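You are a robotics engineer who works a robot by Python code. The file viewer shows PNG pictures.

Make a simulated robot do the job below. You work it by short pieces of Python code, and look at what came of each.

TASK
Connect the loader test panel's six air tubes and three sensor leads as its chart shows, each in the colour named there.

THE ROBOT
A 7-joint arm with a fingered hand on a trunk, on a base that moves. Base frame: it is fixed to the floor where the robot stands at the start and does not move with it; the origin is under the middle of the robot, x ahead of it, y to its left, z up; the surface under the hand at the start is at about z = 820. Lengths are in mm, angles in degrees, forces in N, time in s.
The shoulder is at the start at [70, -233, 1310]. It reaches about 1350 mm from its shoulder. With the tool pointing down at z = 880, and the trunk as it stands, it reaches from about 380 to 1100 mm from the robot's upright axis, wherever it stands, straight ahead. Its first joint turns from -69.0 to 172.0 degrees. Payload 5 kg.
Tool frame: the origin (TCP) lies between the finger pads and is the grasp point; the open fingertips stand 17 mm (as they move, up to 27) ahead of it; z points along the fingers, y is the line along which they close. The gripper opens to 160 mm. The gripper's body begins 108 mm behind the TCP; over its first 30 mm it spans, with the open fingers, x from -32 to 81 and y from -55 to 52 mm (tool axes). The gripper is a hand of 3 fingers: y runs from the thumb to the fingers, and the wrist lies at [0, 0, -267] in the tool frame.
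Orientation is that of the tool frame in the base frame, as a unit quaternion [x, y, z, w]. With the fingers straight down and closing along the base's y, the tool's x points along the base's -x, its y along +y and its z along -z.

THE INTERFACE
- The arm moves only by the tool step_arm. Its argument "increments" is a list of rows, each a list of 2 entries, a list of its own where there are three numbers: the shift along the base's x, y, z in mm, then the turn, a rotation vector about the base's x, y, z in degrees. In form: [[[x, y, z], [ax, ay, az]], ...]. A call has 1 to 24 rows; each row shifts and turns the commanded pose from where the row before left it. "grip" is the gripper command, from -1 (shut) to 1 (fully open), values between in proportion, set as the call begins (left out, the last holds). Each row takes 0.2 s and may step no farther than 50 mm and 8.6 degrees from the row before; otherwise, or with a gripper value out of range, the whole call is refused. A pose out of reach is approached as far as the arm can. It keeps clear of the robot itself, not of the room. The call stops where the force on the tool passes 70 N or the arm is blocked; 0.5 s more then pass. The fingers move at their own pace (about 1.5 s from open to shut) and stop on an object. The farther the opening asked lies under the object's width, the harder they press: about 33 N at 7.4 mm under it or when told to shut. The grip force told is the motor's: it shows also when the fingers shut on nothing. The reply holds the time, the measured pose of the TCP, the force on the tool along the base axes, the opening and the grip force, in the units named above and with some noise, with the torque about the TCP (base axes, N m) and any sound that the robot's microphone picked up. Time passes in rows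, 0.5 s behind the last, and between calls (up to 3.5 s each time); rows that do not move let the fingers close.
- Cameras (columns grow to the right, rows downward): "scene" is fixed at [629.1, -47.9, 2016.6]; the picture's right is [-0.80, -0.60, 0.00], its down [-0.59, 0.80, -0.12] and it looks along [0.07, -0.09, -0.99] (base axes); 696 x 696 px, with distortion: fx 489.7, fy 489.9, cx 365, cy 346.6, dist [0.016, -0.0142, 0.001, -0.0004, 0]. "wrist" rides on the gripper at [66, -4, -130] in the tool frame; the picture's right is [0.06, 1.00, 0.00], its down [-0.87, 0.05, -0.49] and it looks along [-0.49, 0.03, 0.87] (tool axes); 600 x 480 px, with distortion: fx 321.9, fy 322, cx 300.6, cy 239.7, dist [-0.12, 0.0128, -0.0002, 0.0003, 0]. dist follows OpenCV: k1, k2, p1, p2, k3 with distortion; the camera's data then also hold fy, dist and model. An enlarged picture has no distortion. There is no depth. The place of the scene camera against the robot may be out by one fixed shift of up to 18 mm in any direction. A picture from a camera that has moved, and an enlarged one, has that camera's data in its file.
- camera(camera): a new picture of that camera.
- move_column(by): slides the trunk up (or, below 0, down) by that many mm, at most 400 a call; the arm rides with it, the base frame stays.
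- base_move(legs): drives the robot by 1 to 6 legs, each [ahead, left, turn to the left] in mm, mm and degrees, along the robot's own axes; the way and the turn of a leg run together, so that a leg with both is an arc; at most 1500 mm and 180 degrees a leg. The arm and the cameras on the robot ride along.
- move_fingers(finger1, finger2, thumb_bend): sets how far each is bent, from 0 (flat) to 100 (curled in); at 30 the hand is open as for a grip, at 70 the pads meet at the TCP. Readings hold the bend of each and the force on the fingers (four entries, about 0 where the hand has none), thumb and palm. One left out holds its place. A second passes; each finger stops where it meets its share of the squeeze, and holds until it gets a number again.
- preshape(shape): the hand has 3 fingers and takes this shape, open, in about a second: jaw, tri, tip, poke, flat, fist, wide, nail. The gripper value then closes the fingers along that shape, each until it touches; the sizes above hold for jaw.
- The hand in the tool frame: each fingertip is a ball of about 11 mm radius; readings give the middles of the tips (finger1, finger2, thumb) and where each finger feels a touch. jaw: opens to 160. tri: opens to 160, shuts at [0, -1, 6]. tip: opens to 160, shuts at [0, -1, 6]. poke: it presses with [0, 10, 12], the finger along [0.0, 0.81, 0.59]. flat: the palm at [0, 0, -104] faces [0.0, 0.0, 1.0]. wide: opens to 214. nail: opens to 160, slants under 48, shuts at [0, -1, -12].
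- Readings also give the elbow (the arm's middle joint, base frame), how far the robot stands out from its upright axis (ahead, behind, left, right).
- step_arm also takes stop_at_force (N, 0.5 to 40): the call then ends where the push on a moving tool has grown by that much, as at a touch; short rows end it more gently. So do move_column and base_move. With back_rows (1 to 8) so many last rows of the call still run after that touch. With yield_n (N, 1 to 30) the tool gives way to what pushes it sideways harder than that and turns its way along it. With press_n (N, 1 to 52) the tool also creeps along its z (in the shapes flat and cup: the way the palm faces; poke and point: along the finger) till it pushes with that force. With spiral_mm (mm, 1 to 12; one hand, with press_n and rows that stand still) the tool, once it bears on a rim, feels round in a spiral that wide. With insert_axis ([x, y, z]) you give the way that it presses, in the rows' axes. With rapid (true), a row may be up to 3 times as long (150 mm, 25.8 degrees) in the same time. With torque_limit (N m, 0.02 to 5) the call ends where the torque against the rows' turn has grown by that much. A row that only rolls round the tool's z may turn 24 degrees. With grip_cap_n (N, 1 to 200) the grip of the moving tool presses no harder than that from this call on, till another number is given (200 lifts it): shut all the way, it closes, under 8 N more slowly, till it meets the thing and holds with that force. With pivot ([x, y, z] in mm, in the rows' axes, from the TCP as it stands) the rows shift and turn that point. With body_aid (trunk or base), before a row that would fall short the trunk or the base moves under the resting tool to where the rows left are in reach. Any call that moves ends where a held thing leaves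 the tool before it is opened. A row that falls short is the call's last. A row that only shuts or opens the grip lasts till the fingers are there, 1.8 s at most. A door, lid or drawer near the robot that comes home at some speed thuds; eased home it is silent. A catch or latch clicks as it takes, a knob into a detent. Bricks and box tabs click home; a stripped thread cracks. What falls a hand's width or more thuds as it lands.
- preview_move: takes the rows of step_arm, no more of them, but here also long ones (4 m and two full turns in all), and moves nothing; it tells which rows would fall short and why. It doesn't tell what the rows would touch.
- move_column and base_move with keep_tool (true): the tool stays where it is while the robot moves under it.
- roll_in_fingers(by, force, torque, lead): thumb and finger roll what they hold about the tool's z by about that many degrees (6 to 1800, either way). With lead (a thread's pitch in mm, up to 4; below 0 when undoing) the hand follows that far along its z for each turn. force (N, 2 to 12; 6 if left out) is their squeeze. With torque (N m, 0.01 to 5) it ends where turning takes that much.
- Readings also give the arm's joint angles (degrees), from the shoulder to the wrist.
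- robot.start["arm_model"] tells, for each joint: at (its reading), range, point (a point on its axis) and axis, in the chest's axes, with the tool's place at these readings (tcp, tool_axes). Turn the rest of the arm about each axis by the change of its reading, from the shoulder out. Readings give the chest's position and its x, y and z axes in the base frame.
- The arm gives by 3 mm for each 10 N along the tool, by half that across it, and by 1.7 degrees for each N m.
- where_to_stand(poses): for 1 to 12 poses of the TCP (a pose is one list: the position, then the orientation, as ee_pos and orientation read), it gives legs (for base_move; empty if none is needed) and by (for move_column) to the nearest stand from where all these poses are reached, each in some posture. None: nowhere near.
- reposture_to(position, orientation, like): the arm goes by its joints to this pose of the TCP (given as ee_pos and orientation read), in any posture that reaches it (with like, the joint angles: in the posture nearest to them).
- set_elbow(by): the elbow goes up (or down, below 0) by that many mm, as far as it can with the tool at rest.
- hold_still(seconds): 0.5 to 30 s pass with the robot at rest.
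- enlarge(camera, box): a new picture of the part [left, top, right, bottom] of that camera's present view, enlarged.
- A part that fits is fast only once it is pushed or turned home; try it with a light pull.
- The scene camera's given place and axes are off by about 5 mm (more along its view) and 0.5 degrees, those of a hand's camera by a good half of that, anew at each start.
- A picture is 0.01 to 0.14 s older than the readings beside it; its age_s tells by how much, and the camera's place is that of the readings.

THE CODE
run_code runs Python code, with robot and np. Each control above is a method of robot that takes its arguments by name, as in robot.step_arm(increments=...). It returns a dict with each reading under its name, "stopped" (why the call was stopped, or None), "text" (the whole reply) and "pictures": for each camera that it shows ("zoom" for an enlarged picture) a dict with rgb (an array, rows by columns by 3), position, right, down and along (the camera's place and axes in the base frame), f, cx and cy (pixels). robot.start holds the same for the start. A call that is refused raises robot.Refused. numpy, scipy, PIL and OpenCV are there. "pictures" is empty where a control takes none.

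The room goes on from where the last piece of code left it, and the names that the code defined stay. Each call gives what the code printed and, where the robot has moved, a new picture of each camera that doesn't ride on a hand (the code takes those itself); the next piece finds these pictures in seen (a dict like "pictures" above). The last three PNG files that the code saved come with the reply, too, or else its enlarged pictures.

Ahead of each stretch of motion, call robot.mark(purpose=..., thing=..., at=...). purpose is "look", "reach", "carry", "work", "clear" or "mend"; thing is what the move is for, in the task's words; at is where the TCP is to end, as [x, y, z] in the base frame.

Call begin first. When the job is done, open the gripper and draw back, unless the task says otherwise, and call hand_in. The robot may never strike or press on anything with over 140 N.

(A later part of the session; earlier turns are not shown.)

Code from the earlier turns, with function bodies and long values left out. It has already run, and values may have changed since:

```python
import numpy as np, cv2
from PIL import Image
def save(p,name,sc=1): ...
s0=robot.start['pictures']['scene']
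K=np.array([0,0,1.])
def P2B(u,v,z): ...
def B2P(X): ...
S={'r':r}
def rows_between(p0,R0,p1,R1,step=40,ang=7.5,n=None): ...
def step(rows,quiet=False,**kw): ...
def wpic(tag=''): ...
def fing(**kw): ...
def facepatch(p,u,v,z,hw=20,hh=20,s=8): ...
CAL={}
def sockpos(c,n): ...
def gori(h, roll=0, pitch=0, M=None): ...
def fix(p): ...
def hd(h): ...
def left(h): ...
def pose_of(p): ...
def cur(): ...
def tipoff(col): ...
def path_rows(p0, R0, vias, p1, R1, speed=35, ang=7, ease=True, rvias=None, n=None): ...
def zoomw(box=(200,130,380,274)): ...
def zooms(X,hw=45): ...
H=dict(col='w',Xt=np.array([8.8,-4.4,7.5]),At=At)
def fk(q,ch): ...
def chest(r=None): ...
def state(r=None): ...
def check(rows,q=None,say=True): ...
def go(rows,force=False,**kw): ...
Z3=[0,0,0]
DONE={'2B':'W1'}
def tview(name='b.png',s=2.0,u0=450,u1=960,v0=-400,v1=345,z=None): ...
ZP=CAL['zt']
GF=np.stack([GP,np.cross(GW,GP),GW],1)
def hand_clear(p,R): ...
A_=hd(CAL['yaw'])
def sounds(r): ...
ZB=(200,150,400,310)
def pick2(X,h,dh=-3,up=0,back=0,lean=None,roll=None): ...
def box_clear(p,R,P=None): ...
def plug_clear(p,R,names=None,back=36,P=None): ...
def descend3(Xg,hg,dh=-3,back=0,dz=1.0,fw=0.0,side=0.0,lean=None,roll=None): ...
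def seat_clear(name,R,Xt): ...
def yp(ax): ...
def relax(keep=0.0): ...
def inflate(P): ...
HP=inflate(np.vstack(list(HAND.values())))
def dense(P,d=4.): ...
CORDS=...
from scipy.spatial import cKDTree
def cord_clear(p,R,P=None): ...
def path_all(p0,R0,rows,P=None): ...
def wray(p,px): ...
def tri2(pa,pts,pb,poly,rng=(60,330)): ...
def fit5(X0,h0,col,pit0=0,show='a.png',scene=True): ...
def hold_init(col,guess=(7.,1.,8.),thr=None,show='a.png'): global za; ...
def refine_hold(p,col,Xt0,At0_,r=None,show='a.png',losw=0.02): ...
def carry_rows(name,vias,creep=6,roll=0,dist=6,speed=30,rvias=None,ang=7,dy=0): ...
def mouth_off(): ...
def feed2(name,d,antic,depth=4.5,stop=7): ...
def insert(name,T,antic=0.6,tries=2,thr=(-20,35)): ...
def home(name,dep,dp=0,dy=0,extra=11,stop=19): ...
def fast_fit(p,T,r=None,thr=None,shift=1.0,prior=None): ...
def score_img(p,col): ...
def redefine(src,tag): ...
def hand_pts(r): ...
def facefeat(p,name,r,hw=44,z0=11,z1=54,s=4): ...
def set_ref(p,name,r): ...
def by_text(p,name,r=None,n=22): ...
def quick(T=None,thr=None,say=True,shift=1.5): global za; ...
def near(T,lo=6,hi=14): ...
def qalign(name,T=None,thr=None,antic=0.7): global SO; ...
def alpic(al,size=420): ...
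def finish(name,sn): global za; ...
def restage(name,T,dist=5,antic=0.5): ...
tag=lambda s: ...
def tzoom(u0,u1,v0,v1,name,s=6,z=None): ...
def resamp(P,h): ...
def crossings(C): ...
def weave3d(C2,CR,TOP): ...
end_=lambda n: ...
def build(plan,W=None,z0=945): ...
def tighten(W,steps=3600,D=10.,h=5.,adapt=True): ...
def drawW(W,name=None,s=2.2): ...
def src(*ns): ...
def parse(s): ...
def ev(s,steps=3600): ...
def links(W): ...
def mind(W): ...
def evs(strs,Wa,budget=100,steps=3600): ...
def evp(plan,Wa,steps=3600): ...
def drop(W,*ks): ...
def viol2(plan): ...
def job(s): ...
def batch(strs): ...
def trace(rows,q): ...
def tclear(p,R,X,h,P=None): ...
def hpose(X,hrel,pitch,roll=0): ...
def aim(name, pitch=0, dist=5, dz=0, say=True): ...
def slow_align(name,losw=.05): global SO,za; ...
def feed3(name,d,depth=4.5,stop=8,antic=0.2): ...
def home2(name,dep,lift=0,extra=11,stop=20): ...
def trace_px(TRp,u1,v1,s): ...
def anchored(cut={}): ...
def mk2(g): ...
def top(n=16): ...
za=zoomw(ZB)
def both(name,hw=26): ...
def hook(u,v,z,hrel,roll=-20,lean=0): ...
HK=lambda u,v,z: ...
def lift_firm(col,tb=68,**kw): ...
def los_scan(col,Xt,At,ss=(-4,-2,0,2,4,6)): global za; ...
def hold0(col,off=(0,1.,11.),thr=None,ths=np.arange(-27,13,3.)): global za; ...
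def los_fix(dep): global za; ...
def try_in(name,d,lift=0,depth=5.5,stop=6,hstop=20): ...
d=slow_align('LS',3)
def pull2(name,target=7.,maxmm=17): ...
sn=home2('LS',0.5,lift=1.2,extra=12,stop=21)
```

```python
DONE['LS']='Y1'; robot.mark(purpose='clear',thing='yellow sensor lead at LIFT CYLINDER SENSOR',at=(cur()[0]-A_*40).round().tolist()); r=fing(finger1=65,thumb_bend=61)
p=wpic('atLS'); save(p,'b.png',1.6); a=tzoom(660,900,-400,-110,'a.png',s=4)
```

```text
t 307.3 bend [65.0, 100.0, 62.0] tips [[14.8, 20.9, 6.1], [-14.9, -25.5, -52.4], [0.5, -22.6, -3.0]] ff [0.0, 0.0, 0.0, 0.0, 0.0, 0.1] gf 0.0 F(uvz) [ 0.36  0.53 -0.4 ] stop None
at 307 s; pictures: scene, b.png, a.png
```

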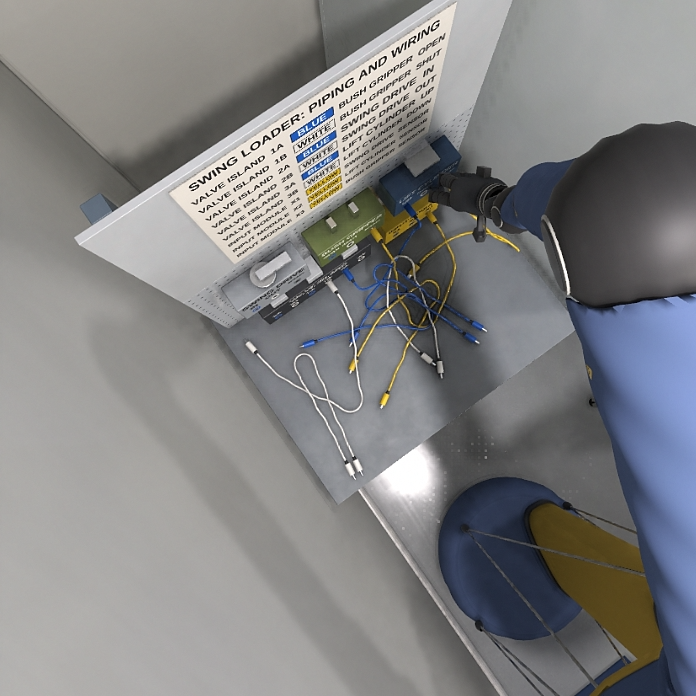

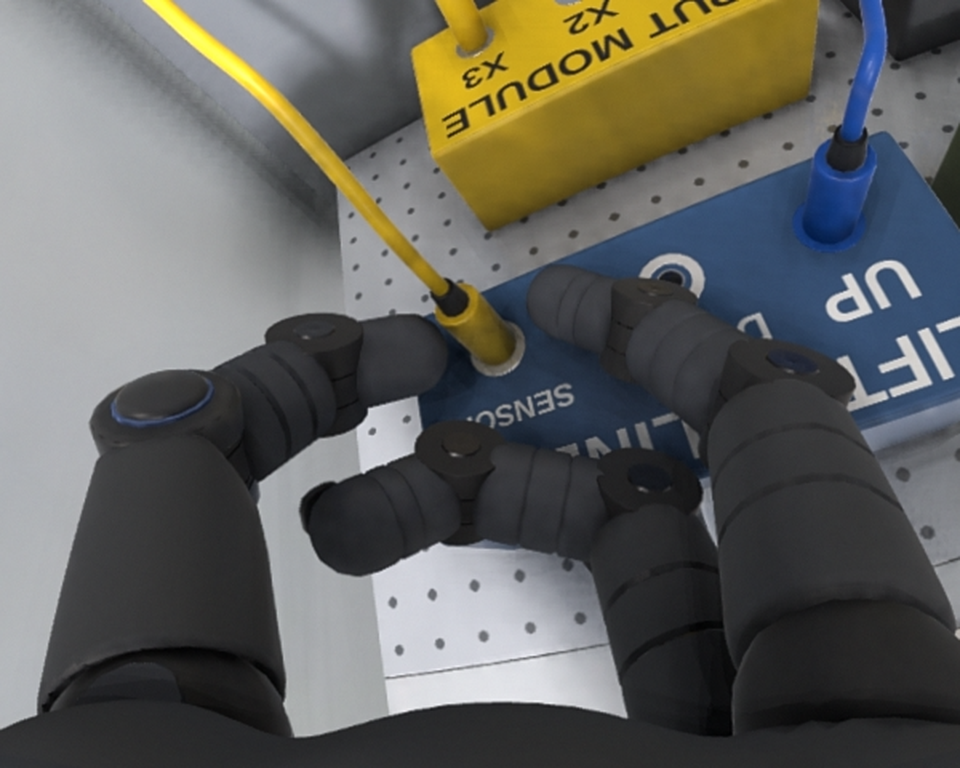

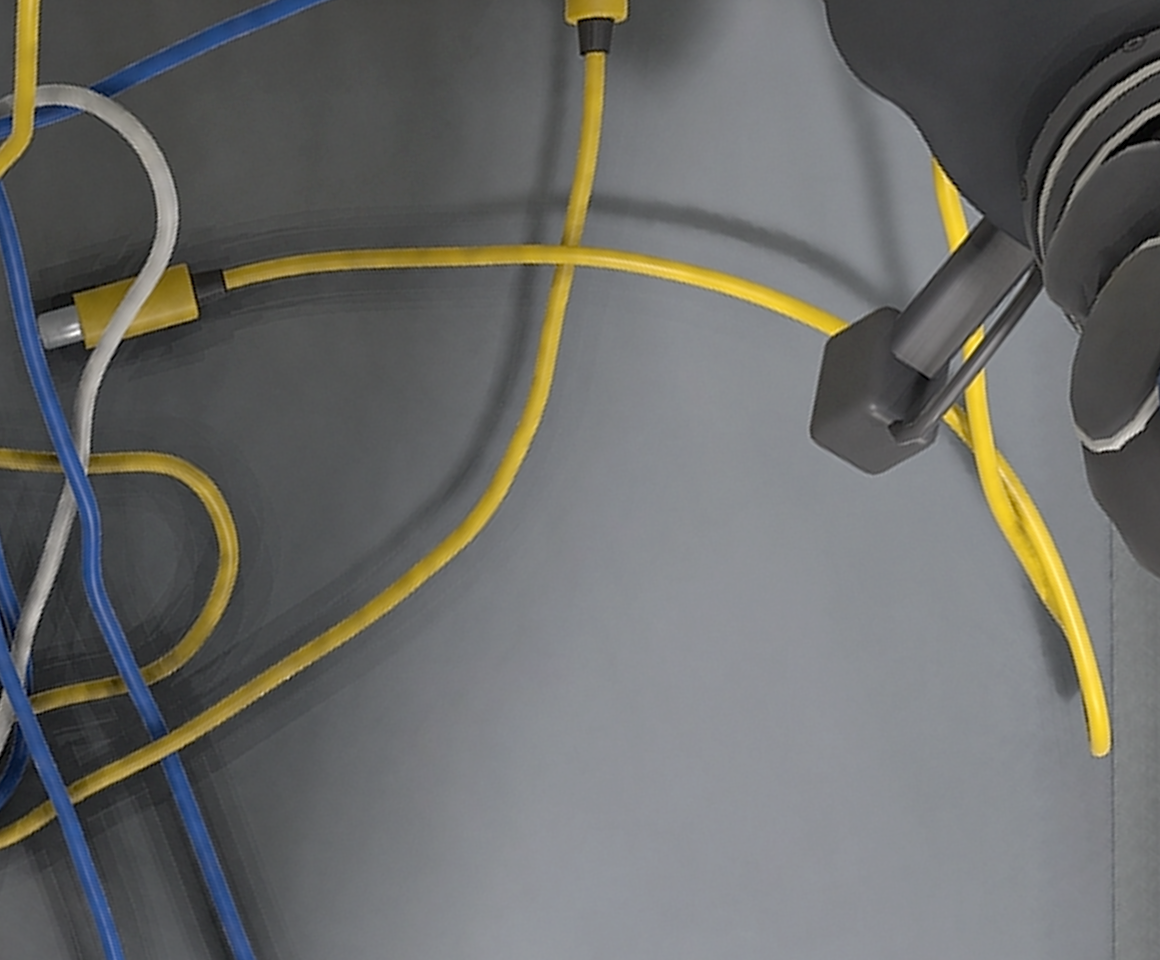

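```python
CORDS['LS']=dense([P2B(876,-266,1024),P2B(845,-272,1008),P2B(815,-290,950),P2B(780,-325,880)]); CORDS['UP']=dense([P2B(876,-164,1024),P2B(858,-163,1015),P2B(853,-140,965),P2B(850,-105,915)])
CORDS['W3']=dense([P2B(860,-100,915),P2B(860,-122,905),P2B(840,-135,895),P2B(800,-125,870)]); CORDS['X3']=dense([P2B(876,-244,873),P2B(835,-243,850),P2B(790,-235,835),P2B(750,-205,828)])
MIDc=np.array([7.5,-4,-1.5])
def cpose(X,hrel,roll=-15,lean=0):
    R=gori(hrel-17.5,roll,lean,GF); return X-R.apply(MIDc),R
p0,R0=cur()
for hh,ln in ((-45,5),(-35,5),(-50,10)):
    pg,Rg=cpose(P2B(833,-203,843),hh,lean=ln); print(hh,box_clear(pg,Rg),plug_clear(pg,Rg),cord_clear(pg,Rg),lows(pg,Rg))
p1,R1=cpose(P2B(820,-203,885),-45,lean=8)
rows=path_rows(p0,R0,[p0-A_*25+K*8,P2B(820,-240,1035),P2B(790,-208,970)],p1,R1,speed=38); path_all(p0,R0,rows); check(rows)
```

```text
-45 (35.2, 'f1d') {} {'X3': (10, 'thtip'), 'UP': (25, 'palm'), 'W3': (2, 'f1m')} (np.float64(8.9), np.float64(12.9))
-35 (40.4, 'f1d') {} {'X3': (6, 'thtip'), 'W3': (1, 'f1mid')} (np.float64(8.9), np.float64(12.9))
-50 (34.3, 'f1d') {} {'X3': (12, 'thmid'), 'UP': (23, 'palm'), 'W3': (4, 'f1p')} (np.float64(9.2), np.float64(13.0))
0 [ 873. -266. 1041.] box (19.1, 'f1d') wall 63 tab 202 {'LS': (9.3, 'thtip')} {'LS': (12, 'thtip')}
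1 [ 840. -254. 1039.] box (49.8, 'f1d') wall 80 tab 200 {} {'LS': (22, 'thtip')}
2 [ 812. -233. 1029.] box (73.8, 'f1d') wall 107 tab 190 {} {}
3 [ 797. -216. 1002.] box (86.8, 'f1d') wall 128 tab 162 {} {}
4 [ 790. -208.  967.] box (92.5, 'f1d') wall 142 tab 128 {} {}
5 [ 799. -206.  932.] box (81.1, 'f1d') wall 150 tab 93 {} {}
6 [ 817. -206.  901.] box (58.7, 'f1d') wall 154 tab 62 {} {'UP': (17, 'f1mid'), 'W3': (22, 'f1d')}
7 [ 826. -207.  890.] box (49.0, 'f1d') wall 155 tab 50 {} {'UP': (15, 'f1mid'), 'W3': (20, 'f1d')}
sim: rows 8 margin 23 clear 105 ok True end [  7. 105. -96. 103. -24. -35. 149.] elbow [ 639.  -68. 1601.]
at 307 s; pictures: none, as the robot has not moved
```

```python
robot.mark(purpose='mend',thing='yellow sensor lead: draw its free plug out by the cord',at=p1.round().tolist())
r=go(rows); state(); p=wpic('hovC'); save(p,'a.png',1.6); zsP=zooms(P2B(830,-200,835),45); zsP['tag']='sC'; save(zsP,'b.png')
```

```text
sim: rows 8 margin 23 clear 105 ok True end [  7. 105. -96. 103. -24. -35. 149.] elbow [ 639.  -68. 1601.]
t 310.2 P [ 827.66 -206.37  889.3 ] F(uvz) [-0.54  0.04 -0.1 ] M [-0.01, 0.02, 0.02] open 30.1 gf 0.0 J [8.6, 104.8, -96.8, 102.9, -24.3, -35.3, 148.5] stop: None
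J [8.6, 104.8, -96.8, 102.9, -24.3, -35.3, 148.5] elbow [ 634.  -62. 1603.] cl 156 P [ 827.66 -206.37  889.3 ] base [-137.3, 61.5, 63.1] ff [0.0, 0.0, 0.1, 0.0, 0.0, 0.1] stop None []
at 310 s; pictures: scene, a.png, b.png
```

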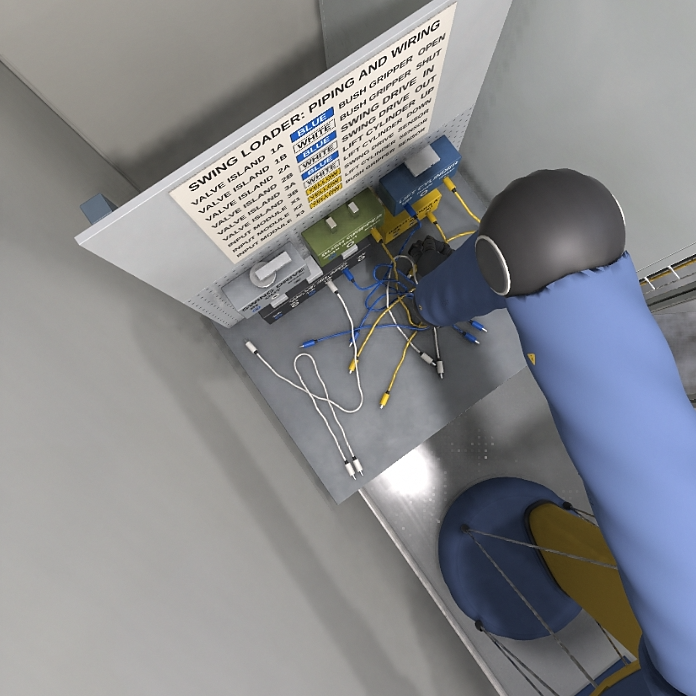

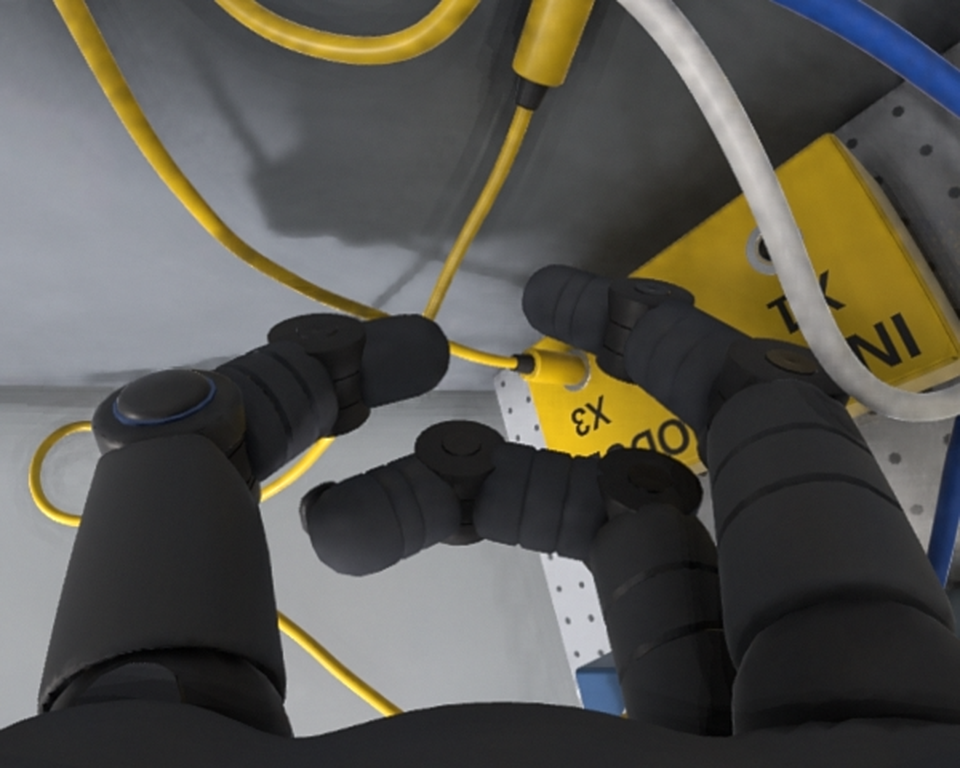

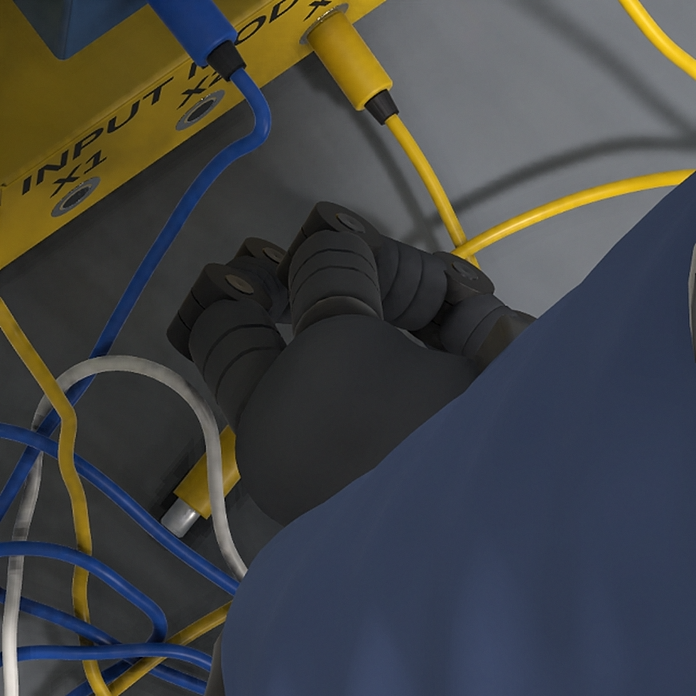

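```python
def tri_top(p,pts,poly,sc=1.):
    # wrist pixels against a polyline traced in the table-level top view
    cs=np.array(fix(s0)['position']); dn=dense([P2B(u,v,CAL['zt']) for u,v in poly],.5); out=[]
    for px in pts:
        o,d=wray(p,np.array(px)/sc); s=np.arange(50,400,.5); Xs=o+d*s[:,None]; Xs=Xs[Xs[:,2]>818]; T=cs+(Xs-cs)*((CAL['zt']-cs[2])/(Xs[:,2]-cs[2]))[:,None]
        e=cKDTree(dn).query(T)[0]; i=e.argmin(); g=Xs[e<e[i]+1.]; out.append(Xs[i]); print(px,B2P(Xs[i]).round(1),round(e[i],1),'z',g[:,2].min().round(),g[:,2].max().round())
    return np.array(out)
Cc=tri_top(tag('hovC'),[(524,115),(500,178),(470,235),(450,272),(432,312)],[(830,-167.5),(834.8,-192.5),(836,-222.5),(836,-252.5),(831,-285)],1.6)
```

```text
(524, 115) [ 828.5 -166.2  835.7] 0.1 z 834.0 837.0
(500, 178) [ 831.1 -183.4  842.4] 0.1 z 841.0 844.0
(470, 235) [ 831.5 -202.2  848.8] 0.1 z 848.0 850.0
(450, 272) [ 830.8 -215.1  854.1] 0.2 z 853.0 855.0
(432, 312) [ 829.6 -227.7  861.8] 0.1 z 861.0 863.0
at 310 s; pictures: none, as the robot has not moved
```

```python
p0,R0=cur(); pg,Rg=cpose(P2B(827.5,-196,845),-47,lean=8); print(lows(pg,Rg),cord_clear(pg,Rg))
rows=path_rows(p0,R0,[pg+K*18],pg,Rg,speed=20); robot.mark(purpose='mend',thing='yellow sensor lead: draw its free plug out by the cord',at=pg.round().tolist())
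r=go(rows); a=zoomw((160,60,460,300)); r=fing(finger1=78,thumb_bend=66); b=zoomw((160,60,460,300)); Image.fromarray(np.hstack([a['rgb'],b['rgb']])).save('a.png')
```

```text
(np.float64(11.1), np.float64(15.0)) {'X3': (15, 'thmid'), 'W3': (1, 'f1m')}
sim: rows 4 margin 21 clear 146 ok True end [  9. 101. -96.  99. -27. -34. 151.] elbow [ 646.  -66. 1562.]
t 311.4 P [ 832.63 -200.5   852.1 ] F(uvz) [-0.14 -0.88  0.5 ] M [0.05, -0.04, 0.01] open 29.9 gf 0.2 J [9.3, 100.8, -96.0, 98.7, -27.2, -33.8, 151.4] stop: None
t 312.3 bend [74.0, 100.0, 66.0] tips [[15.3, 3.6, -0.6], [-14.9, -25.5, -52.4], [0.1, -12.8, -2.4]] ff [0.1, 0.0, 0.0, 0.1, 0.1, 0.0] gf 0.1 F(uvz) [-0.16  0.16 -0.1 ] stop None
at 312 s; pictures: scene, a.png
```

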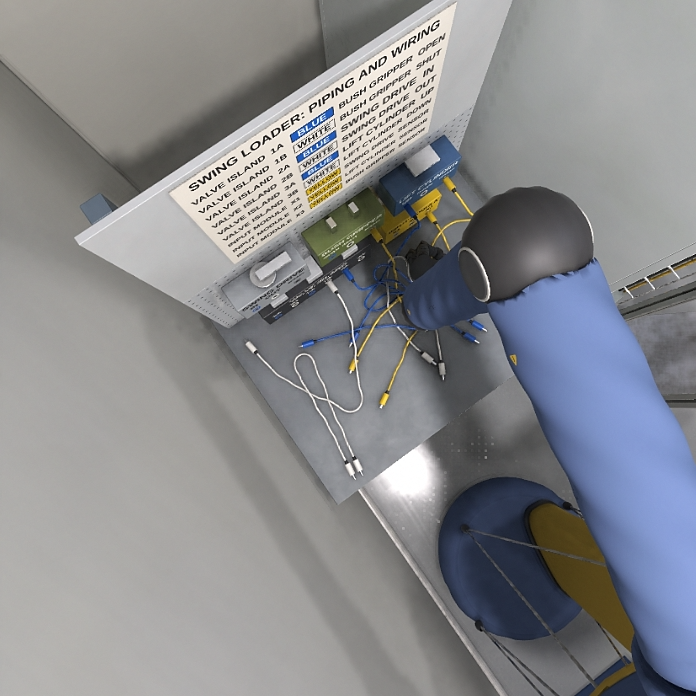

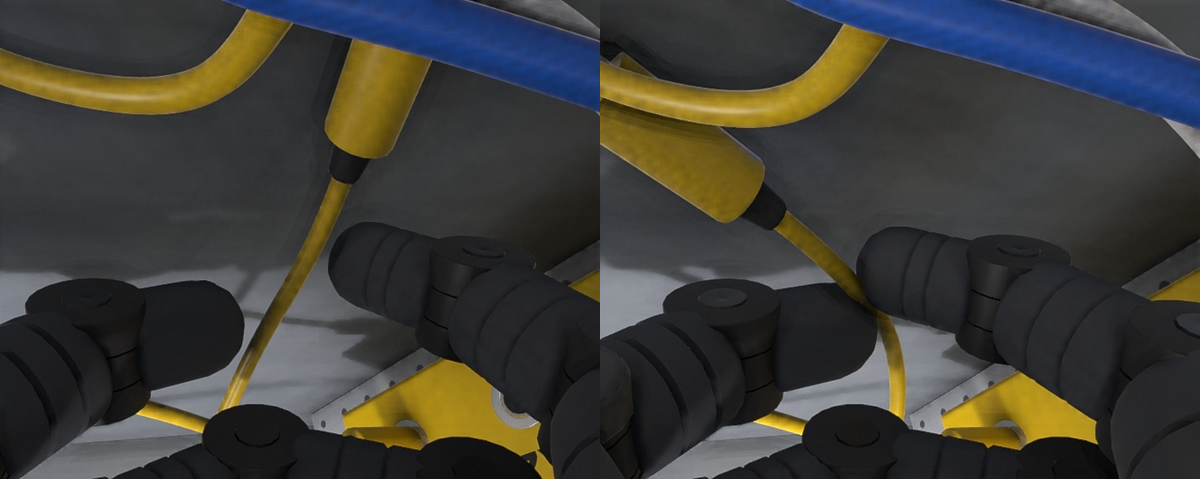

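```python
p0,R0=cur(); pe,Re=cpose(P2B(628,-272,838),-27,roll=-15,lean=8); pm,Rm=cpose(P2B(592,-255,892),-30,lean=8)
rows=path_rows(p0,R0,[P2B(840,-214,866),P2B(825,-224,912),P2B(730,-232,920),pm,(pm*.45+pe*.55)],pe,Re,speed=30,rvias=[(.8,Rm)]); path_all(p0,R0,rows,HP); print(lows(pe,Re))
robot.mark(purpose='mend',thing='yellow sensor lead: lay its free plug where it can be gripped',at=pe.round().tolist())
r=go(rows); state(); p=wpic('laid'); save(p,'a.png',1.6); tview('b.png')
```

```text
0 [ 839. -212.  862.] box (47.2, 'f2m') wall 151 tab 22 {} {'X3': (13, 'thtip'), 'UP': (24, 'palm'), 'W3': (8, 'f1m')}
1 [ 837. -219.  889.] box (52.2, 'f1d') wall 143 tab 50 {} {'UP': (24, 'f1m')}
2 [ 823. -225.  913.] box (66.6, 'f1d') wall 136 tab 73 {} {}
3 [ 795. -227.  917.] box (95.3, 'f2m') wall 131 tab 78 {} {}
4 [ 766. -229.  919.] box (99, None) wall 128 tab 80 {} {}
5 [ 737. -231.  920.] box (99, None) wall 123 tab 80 {} {}
6 [ 709. -236.  919.] box (99, None) wall 117 tab 80 {} {}
7 [ 681. -241.  918.] box (99, None) wall 110 tab 78 {} {}
8 [ 653. -246.  914.] box (99, None) wall 103 tab 75 {} {}
9 [ 625. -252.  910.] box (99, None) wall 95 tab 70 {} {}
10 [ 599. -257.  898.] box (99, None) wall 87 tab 59 {} {}
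11 [ 613. -264.  875.] box (99, None) wall 78 tab 35 {} {}
12 [ 629. -271.  852.] box (99, None) wall 70 tab 12 {} {}
13 [ 635. -274.  843.] box (99, None) wall 66 tab 3 {} {}
(np.float64(4.1), np.float64(8.0))
sim: rows 14 margin 20 clear 116 ok True end [  -4.   94. -113.  115.   29.  -61.  113.] elbow [ 649.  -66. 1498.]
t 317.5 P [ 634.08 -275.48  842.3 ] F(uvz) [ 0.09 -0.29 -0.5 ] M [-0.01, 0.04, -0.01] open 7.5 gf 0.1 J [-5.4, 93.4, -112.0, 115.1, 29.1, -61.2, 114.1] stop: None
J [-5.4, 93.4, -112.0, 115.1, 29.1, -61.2, 114.1] elbow [ 642.  -60. 1498.] cl 115 P [ 634.08 -275.48  842.3 ] base [-137.3, 61.5, 63.1] ff [0.0, 0.1, 0.1, 0.0, 0.1, 0.0] stop None []
at 318 s; pictures: scene, a.png, b.png
```

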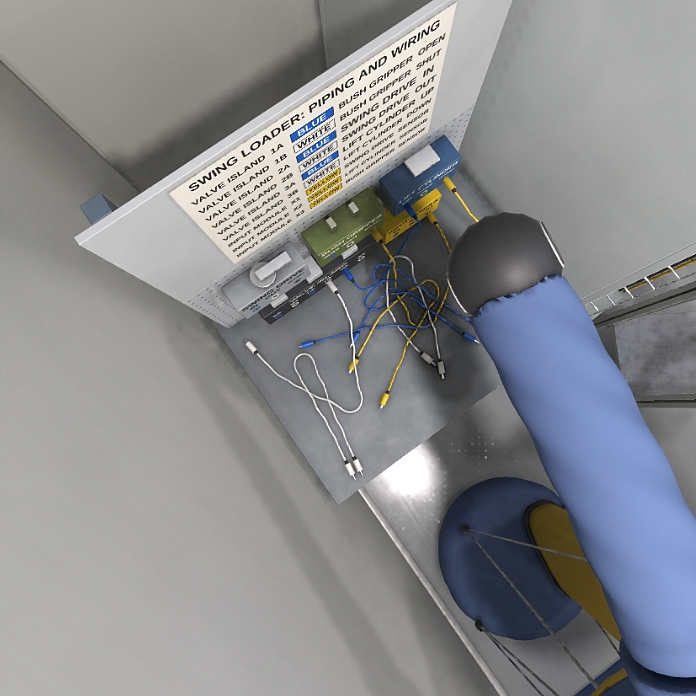

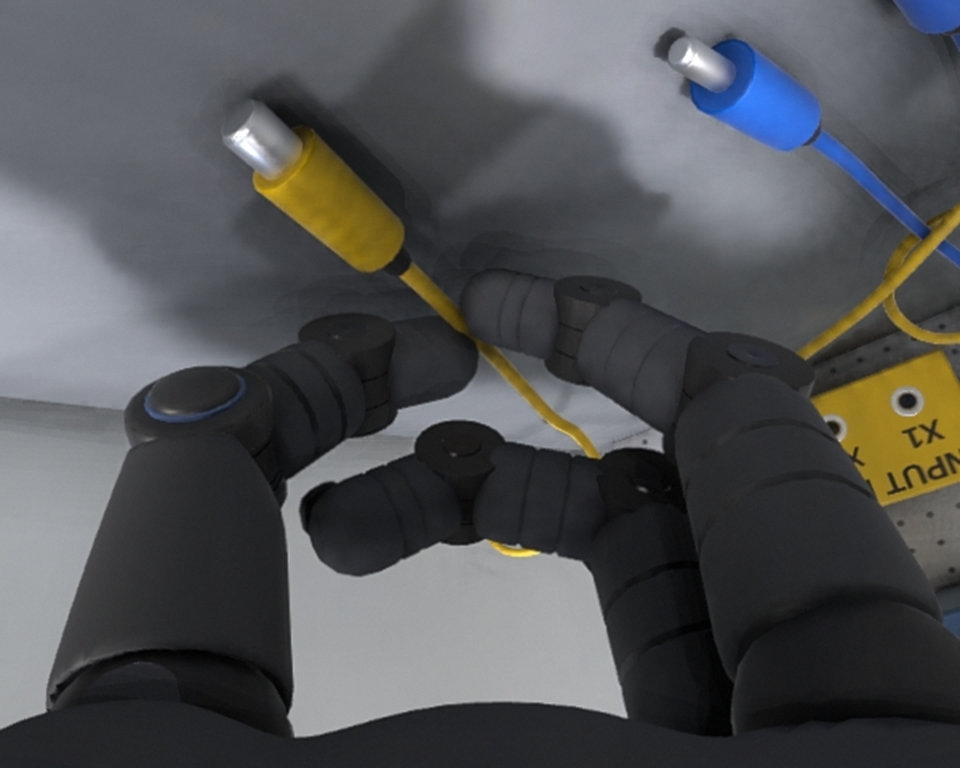

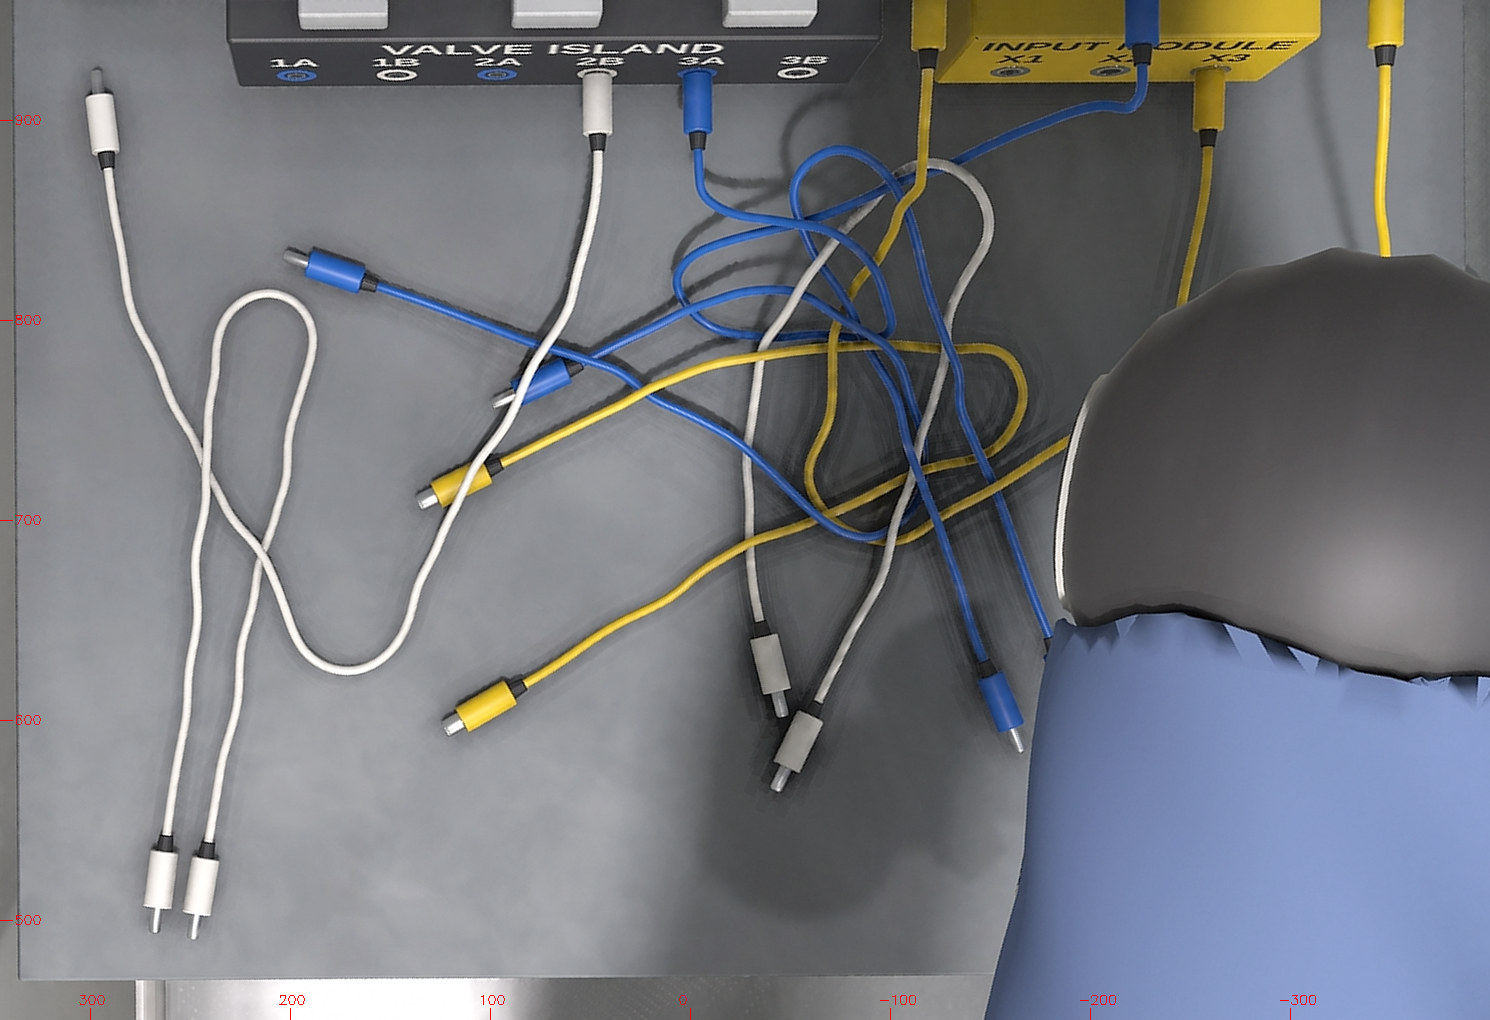

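```python
o,d=wray(tag('laid'),np.array([330,200])/1.6); X0=o+d*(ZP+4-o[2])/d[2]; print(B2P(X0))
Xq,hq,pq=fitg(X0,165-17.5,'y',scene=False,loww=0.0005,show='a.png')
def arm_pts(q):
    t,R,P,A=fk(q,chest()); s=np.linspace(0,1,8)[:,None]; return np.vstack([P[3]+(P[4]-P[3])*s,P[4]+(P[5]-P[4])*s,P[5]+(t-R[:,2]*150-P[5])*s]),np.r_[[52]*8,[48]*8,[42]*8]
def arm_clear(q):
    X,rr=arm_pts(q); o={}
    for n in DONE:
        s=sockpos(CAL,n); dd=(np.linalg.norm(X[:,None]-(s-A_*np.array([0,15,30,50])[:,None])[None],axis=2).min(1)-rr).min()
        if dd<40: o[n]=round(dd)
    return o
p0,R0=cur(); p1,R1=pick2(np.r_[Xq[:2],ZP],hq,dh=-10,up=26,lean=8,roll=-4)
Rm=gori(60-17.5,-15,-12,GF)
rows=path_rows(p0,R0,[p0+K*35,P2B(590,-215,920)],p1,R1,speed=40,ang=8.3,rvias=[(.55,Rm)]); q2=trace(rows,None); print(arm_clear(q2),cord_clear(p1,R1),hand_clear(p1,R1)); check(rows)
```

```text
[ 569.68 -258.68  830.63]
plug [ 576.8 -262.9  826.7] heading rel 162.6 pitch 3.9 cost -0.34
     [  -7.   93. -113.  115.   39.  -59.  104.] 29 93 [ 648.  -68. 1491.]
     [ -14.   91. -119.  112.   68.  -45.   70.] 16 16 [ 646.  -75. 1479.]
     [ -17.   92. -122.  109.   76.  -29.   51.] 8 -25 [ 646.  -75. 1490.]
     [ -18.   96. -122.  108.   73.  -12.   35.] 11 -23 [ 648.  -64. 1525.]
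     [ -18.   98. -120.  104.   71.    4.   21.] 13 -24 [ 648.  -57. 1540.]
     [ -19.   96. -118.   95.   71.   20.   10.] 13 -35 [ 648.  -61. 1525.]
     [ -19.   94. -115.   86.   67.   36.   -4.] 17 -24 [ 648.  -65. 1507.]
     [ -18.   93. -109.   80.   53.   50.  -25.] 31 12 [ 648.  -66. 1493.]
     [ -18.   93. -105.   79.   39.   56.  -41.] 42 41 [ 648.  -64. 1490.]
{} {} {'box': np.float64(170.0), 'wall': np.float64(52.6), 'tab': np.float64(23.3)}
sim: rows 24 margin 8 clear -35 ok True end [ -18.   93. -105.   79.   39.   56.  -41.] elbow [ 648.  -64. 1490.]
at 318 s; pictures: a.png
```

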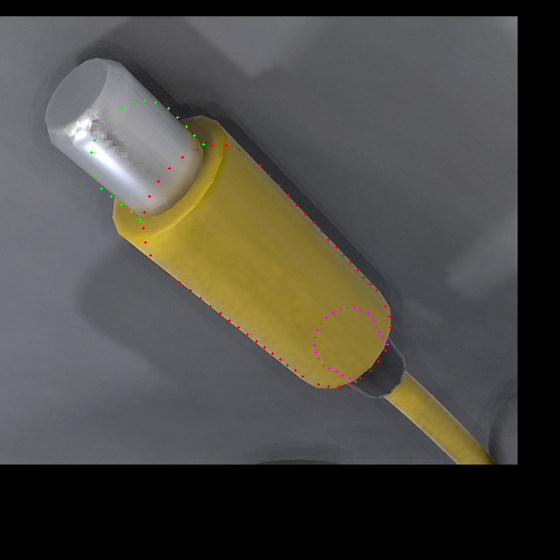

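```python
r=fing(finger1=65,thumb_bend=61); p=wpic('laid2'); save(p,'b.png',1.6)
def from_px(p,boot,tip,col,sc=1.,z=None):
    Q=[]
    for px in (boot,tip):
        o,d=wray(p,np.array(px)/sc); Q.append(o+d*((z or ZP)-o[2])/d[2])
    h=np.degrees(np.arctan2(*(Q[1]-Q[0])[1::-1])); return (Q[0]+Q[1])/2-hd(h)*(tipoff(col)-22)/2,h
```

```text
t 318.7 bend [64.0, 100.0, 63.0] tips [[15.2, 21.7, 6.6], [-14.9, -25.5, -52.4], [0.6, -19.9, -2.3]] ff [0.1, 0.1, 0.0, 0.1, 0.0, 0.0] gf 0.2 F(uvz) [-0.12  0.38  0.1 ] stop None
at 319 s; pictures: scene, b.png
```

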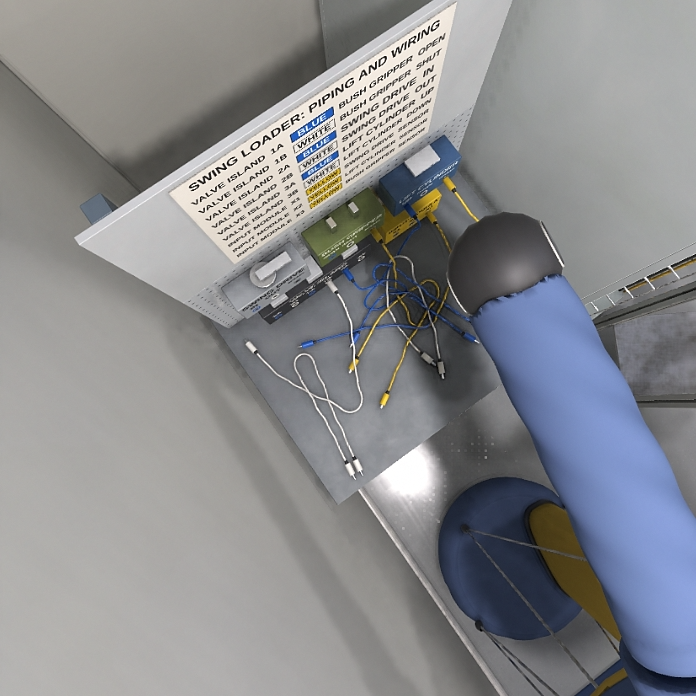

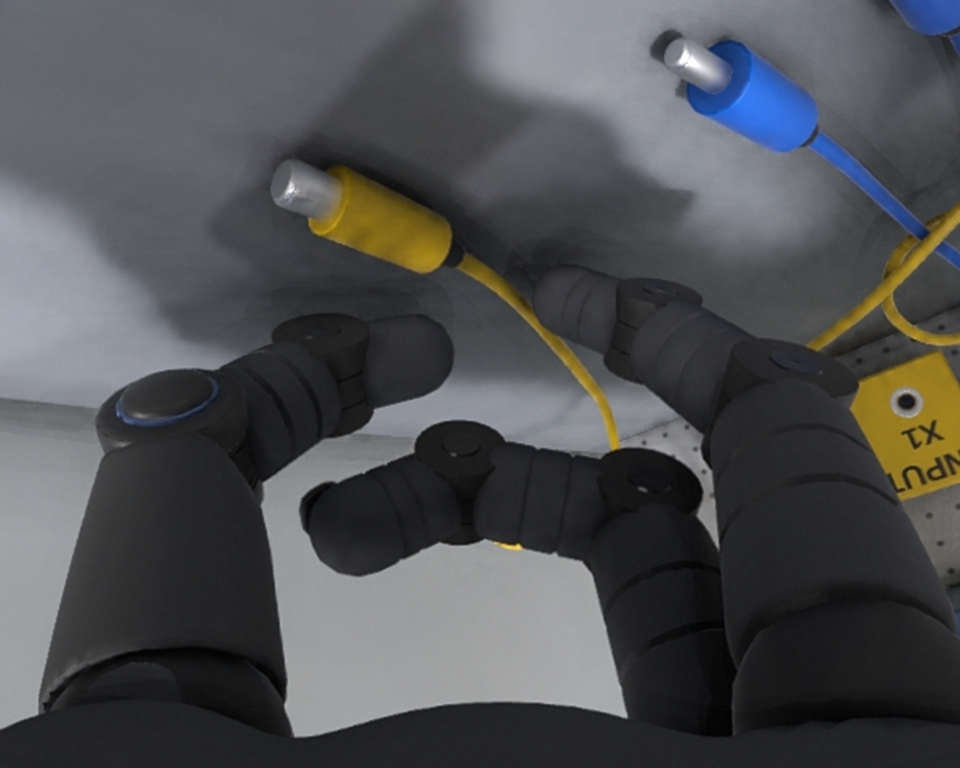

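```python
Xp,h=from_px(tag('laid2'),(462,258),(285,183),'y',1.6); print(B2P(Xp),h+17.5); h=h%360
p0,R0=cur(); p1,R1=pick2(Xp,h+6,dh=-10,up=42,lean=8,roll=-4); lf=left(-27-17.5)
Rm=gori(70-17.5,-12,-6,GF)
rows=path_rows(p0,R0,[p0+lf*14+K*6,p0+lf*30+K*45,P2B(600,-140,925),P2B(560,-135,925),P2B(565,-205,905)],p1,R1,speed=40,ang=8.3,rvias=[(.12,R0),(.56,Rm)]); q2=trace(rows,None); print(len(rows),arm_clear(q2),hand_clear(p1,R1)); ok,_=check(rows)
```

```text
[ 588.42 -258.39  826.63] 184.87403193195055
     [  -4.   96. -111.  117.   25.  -61.  115.] 27 134 [ 648.  -64. 1518.]
     [ -11.   95. -116.  117.   61.  -51.   77.] 23 66 [ 648.  -65. 1517.]
     [ -14.   95. -119.  116.   75.  -35.   52.] 9 30 [ 648.  -66. 1515.]
     [ -15.   98. -118.  114.   75.  -18.   36.] 9 20 [ 648.  -59. 1539.]
     [ -16.  100. -115.  111.   70.   -1.   23.] 14 27 [ 647.  -49. 1564.]
     [ -18.  101. -112.  107.   65.   15.    7.] 19 31 [ 647.  -43. 1570.]
     [ -20.  101. -108.   99.   58.   31.   -7.] 26 35 [ 649.  -40. 1563.]
     [ -23.  100. -101.   92.   45.   44.  -27.] 39 60 [ 650.  -35. 1554.]
     [-31. 101. -86.  90.  20.  51. -58.] 35 107 [ 653.  -15. 1552.]
     [-41. 101. -70.  89.  -2.  49. -84.] 25 96 [ 655.    4. 1541.]
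     [-41. 101. -70.  89.  -2.  49. -84.] 25 96 [ 655.    4. 1541.]
28 {} {'box': np.float64(160.4), 'wall': np.float64(90.6), 'tab': np.float64(39.3)}
sim: rows 28 margin 7 clear 20 ok True end [-41. 101. -70.  89.  -2.  49. -84.] elbow [ 655.    4. 1541.]
at 319 s; pictures: none, as the robot has not moved
```

```python
Rm=gori(75-17.5,-15,-10,GF); Ra=gori(-10-17.5,-18,0,GF)
rows=path_rows(p0,R0,[p0+lf*14+K*6,p0+lf*30+K*45,P2B(610,-135,930),P2B(565,-120,930),P2B(565,-200,910)],p1,R1,speed=42,ang=8.4,rvias=[(.06,R0),(.25,Ra),(.58,Rm)]); q2=trace(rows,None); ok,_=check(rows)
if ok:
    robot.mark(purpose='mend',thing='yellow sensor lead, plug for X2',at=p1.round().tolist())
    r=go(rows); state(); p=wpic('hovP1'); save(p,'b.png',1.6)
```

```text
[  -4.   96. -111.  117.   26.  -60.  114.] 27 131 [ 648.  -64. 1518.]
     [ -10.  101. -114.  120.   52.  -44.   77.] 24 92 [ 645.  -54. 1572.]
     [ -12.  101. -116.  120.   64.  -31.   51.] 20 66 [ 645.  -52. 1573.]
     [ -14.  103. -115.  117.   65.  -15.   33.] 19 61 [ 644.  -44. 1591.]
     [ -16.  105. -112.  115.   61.   -1.   16.] 23 67 [ 643.  -35. 1603.]
     [ -18.  105. -109.  109.   57.   15.    1.] 27 63 [ 644.  -29. 1601.]
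     [ -21.  103. -105.  100.   51.   32.  -15.] 33 57 [ 648.  -29. 1581.]
     [-26. 102. -96.  93.  37.  45. -37.] 40 87 [ 651.  -21. 1567.]
     [-36. 101. -79.  90.  12.  50. -68.] 30 103 [ 654.   -3. 1552.]
     [-42. 101. -70.  89.  -2.  49. -84.] 24 96 [ 656.    6. 1541.]
sim: rows 27 margin 19 clear 57 ok True end [-42. 101. -70.  89.  -2.  49. -84.] elbow [ 656.    6. 1541.]
sim: rows 27 margin 19 clear 57 ok True end [-42. 101. -70.  89.  -2.  49. -84.] elbow [ 656.    6. 1541.]
t 325.4 P [ 589.4  -253.81  882.7 ] F(uvz) [ 0.24 -0.76  0.1 ] M [-0.01, -0.04, -0.04] open 30.0 gf 0.0 J [-40.5, 101.3, -71.9, 88.9, 0.5, 49.7, -83.5] stop: None
J [-40.5, 101.3, -71.9, 88.9, 0.5, 49.7, -83.5] elbow [ 655.   13. 1542.] cl 95 P [ 589.4  -253.81  882.7 ] base [-137.3, 61.5, 63.1] ff [0.1, 0.0, 0.1, 0.1, 0.0, 0.0] stop None []
at 325 s; pictures: scene, b.png
```

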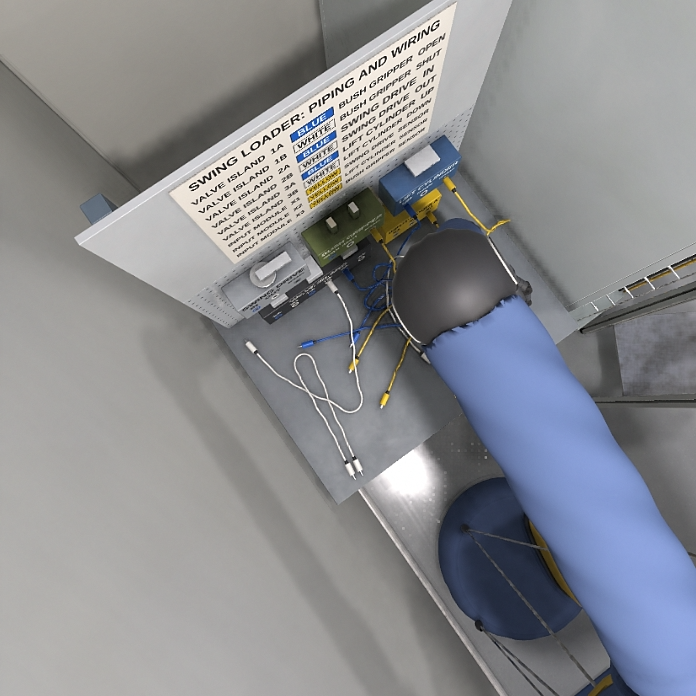

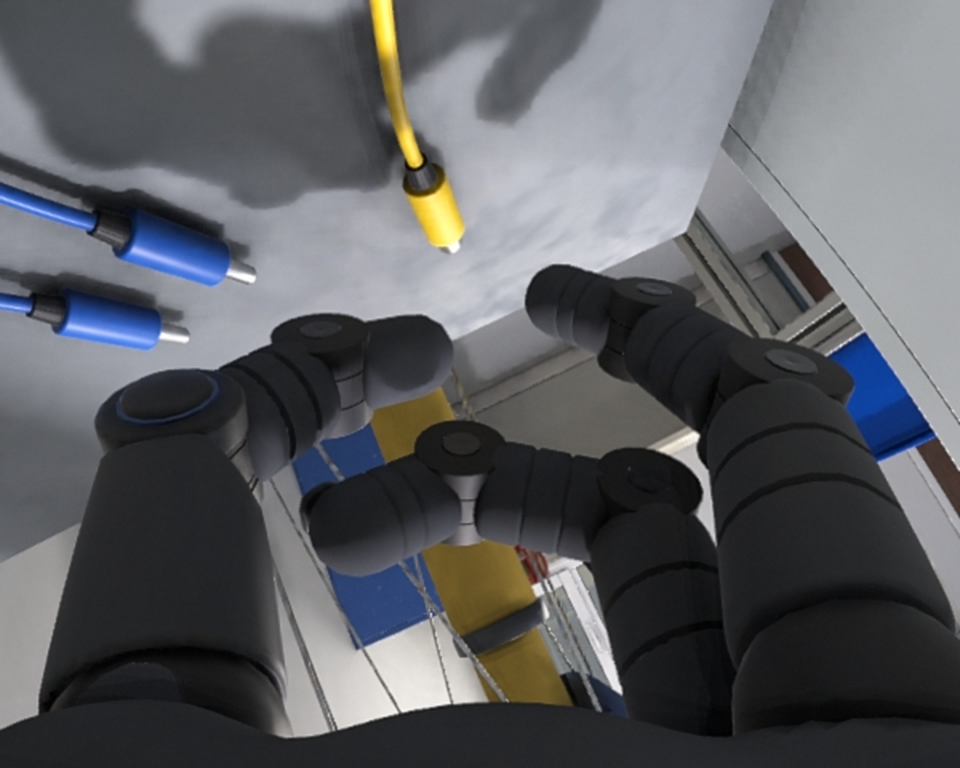

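```python
pp=tag('hovP1'); Xp,h=from_px(pp,(416,163),(453,250),'y',1.6); Xq,hq,pq=fitg(Xp,h,'y',scene=False,loww=.02)
Xb,hb=from_px(pp,(92,222),(255,276),'b',1.6); print(B2P(Xb),hb+17.5)
Xg=np.r_[Xq[:2],ZP]
for dh in (-10,-6):
    pg,Rg=pick2(Xg,hq,dh=dh,up=.3,back=-2,lean=10,roll=-4.5); print(tclear(pg,Rg,Xb,hb),lows(pg,Rg),hand_clear(pg,Rg)); check(rows_between(*cur(),pg,Rg,n=3))
```

```text
plug [ 585.7 -261.9  826.8] heading rel 182.9 pitch -0.2 cost -0.57
[ 617.97 -188.76  826.63] -156.21865284007973
(5.6, 'thd') (np.float64(3.8), np.float64(-2.5)) {'box': np.float64(161.2), 'wall': np.float64(80.2), 'tab': np.float64(-2.9)}
sim: rows 3 margin 26 clear 87 ok True end [-38.  95. -73.  82.   4.  55. -77.] elbow [ 654.  -36. 1494.]
(3.6, 'thd') (np.float64(3.8), np.float64(-2.5)) {'box': np.float64(161.7), 'wall': np.float64(83.3), 'tab': np.float64(-2.9)}
sim: rows 3 margin 26 clear 90 ok True end [-40.  96. -69.  83.  -2.  53. -83.] elbow [ 655.  -30. 1498.]
at 325 s; pictures: a.png
```

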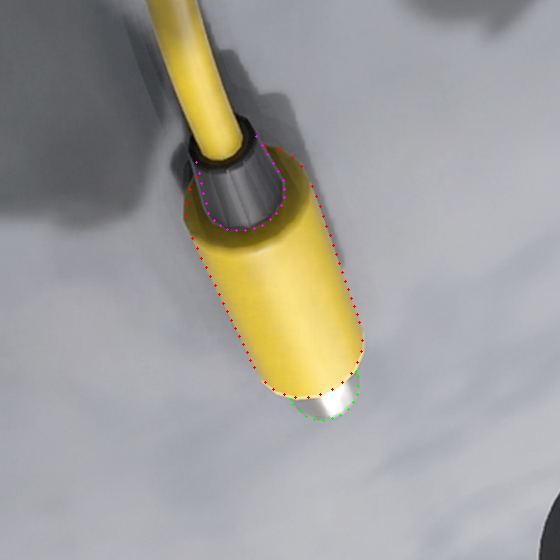

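```python
def down_on(Xg,hg,col,dh=-10,back=-2,dz=.6,lean=13,roll=-6,side=1.5,pit0=0):
    r=descend3(Xg+left(hg)*side,hg,dh=dh,back=back,dz=dz,lean=lean,roll=roll); t,R=cur()
    X,h_,p_=fitg(Xg,hg,col,pit0=pit0,scene=False,loww=.02,wide=False); pg,_=pick2(np.r_[X[:2],ZP]+left(h_)*side,h_,dh=dh,back=back,up=dz,lean=lean,roll=roll); e=pg-t
    print('plug in tool',R.inv().apply(X-t),'to go (fwd,left,up)',np.round([e@hd(h_),e@left(h_),e[2]],1),'Fz',round(r['contact_force'][2],1)); return e
pg,Rg=pick2(Xg,hq,dh=-10,up=.6,back=-2,lean=13,roll=-6); print(lows(pg,Rg))
robot.mark(purpose='mend',thing='yellow sensor lead, plug for X2',at=pg.round().tolist())
e=down_on(Xg,hq,'y')
```

```text
(np.float64(3.3), np.float64(-2.4))
sim: rows 4 margin 26 clear 77 ok True end [-38.  93. -73.  79.   4.  59. -78.] elbow [ 652.  -45. 1483.]
t 326.8 P [ 586.96 -258.04  839.1 ] F(uvz) [-2.41 -0.66  6.6 ] M [0.23, -0.19, 0.09] open 29.9 gf 3.5 J [-38.6, 93.6, -72.2, 79.4, 3.8, 58.9, -78.3] stop: None
vs plan along,left,z [-1.2 -0.1 -0.5] ff [0.1, 0.1, 0.0, 0.0, 7.3, 0.0] [None, None, array([ 610., -220.,  819.])]
plug [ 588.3 -262.6  826.2] heading rel 183.0 pitch -0.2 cost -0.47
plug in tool [ 9.72 -1.51  7.66] to go (fwd,left,up) [-1.3  1.   0.5] Fz 6.6
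at 327 s; pictures: scene, a.png
```

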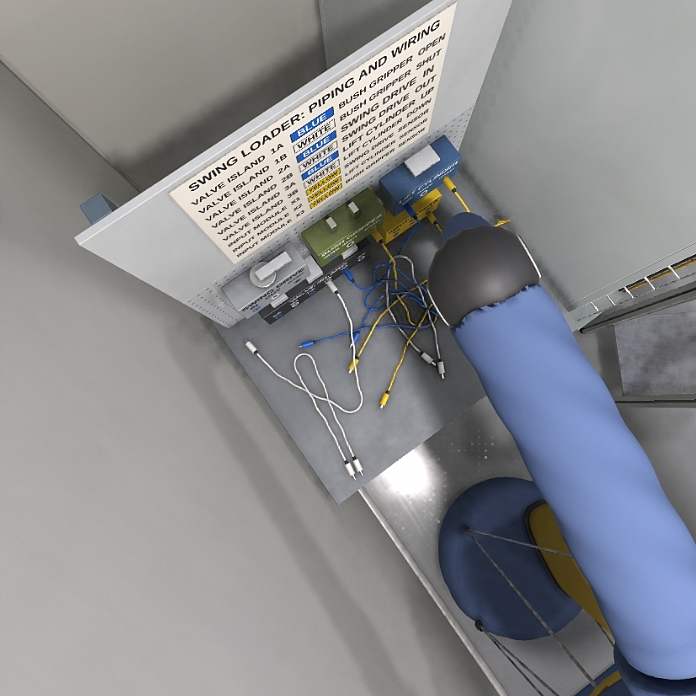

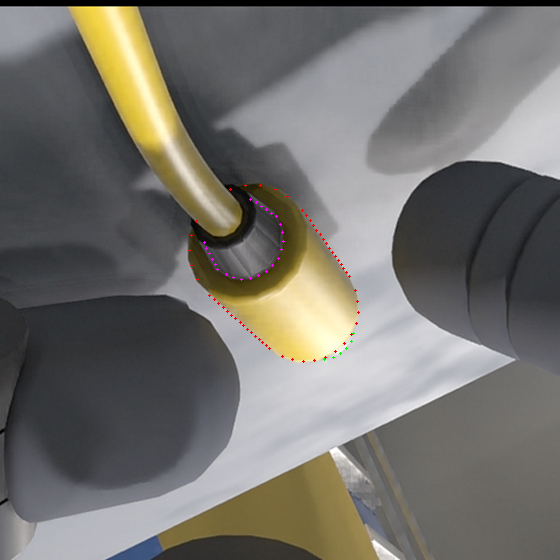

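```python
r=fing(finger1=78); ff=r['finger forces']
if min(ff[0],ff[4])>8: lift_firm('y',off=(0,1,10.5))
else: save(zoomw(ZB),'a.png')
```

```text
t 328.1 bend [75.0, 100.0, 57.0] tips [[14.9, 1.1, -2.3], [-14.9, -25.5, -52.4], [-0.1, -24.1, -6.9]] ff [13.9, 0.1, 0.0, 0.0, 6.8, 0.1] gf 9.8 F(uvz) [-2.33 -3.25 12.6 ] stop None
at 328 s; pictures: scene, a.png
```

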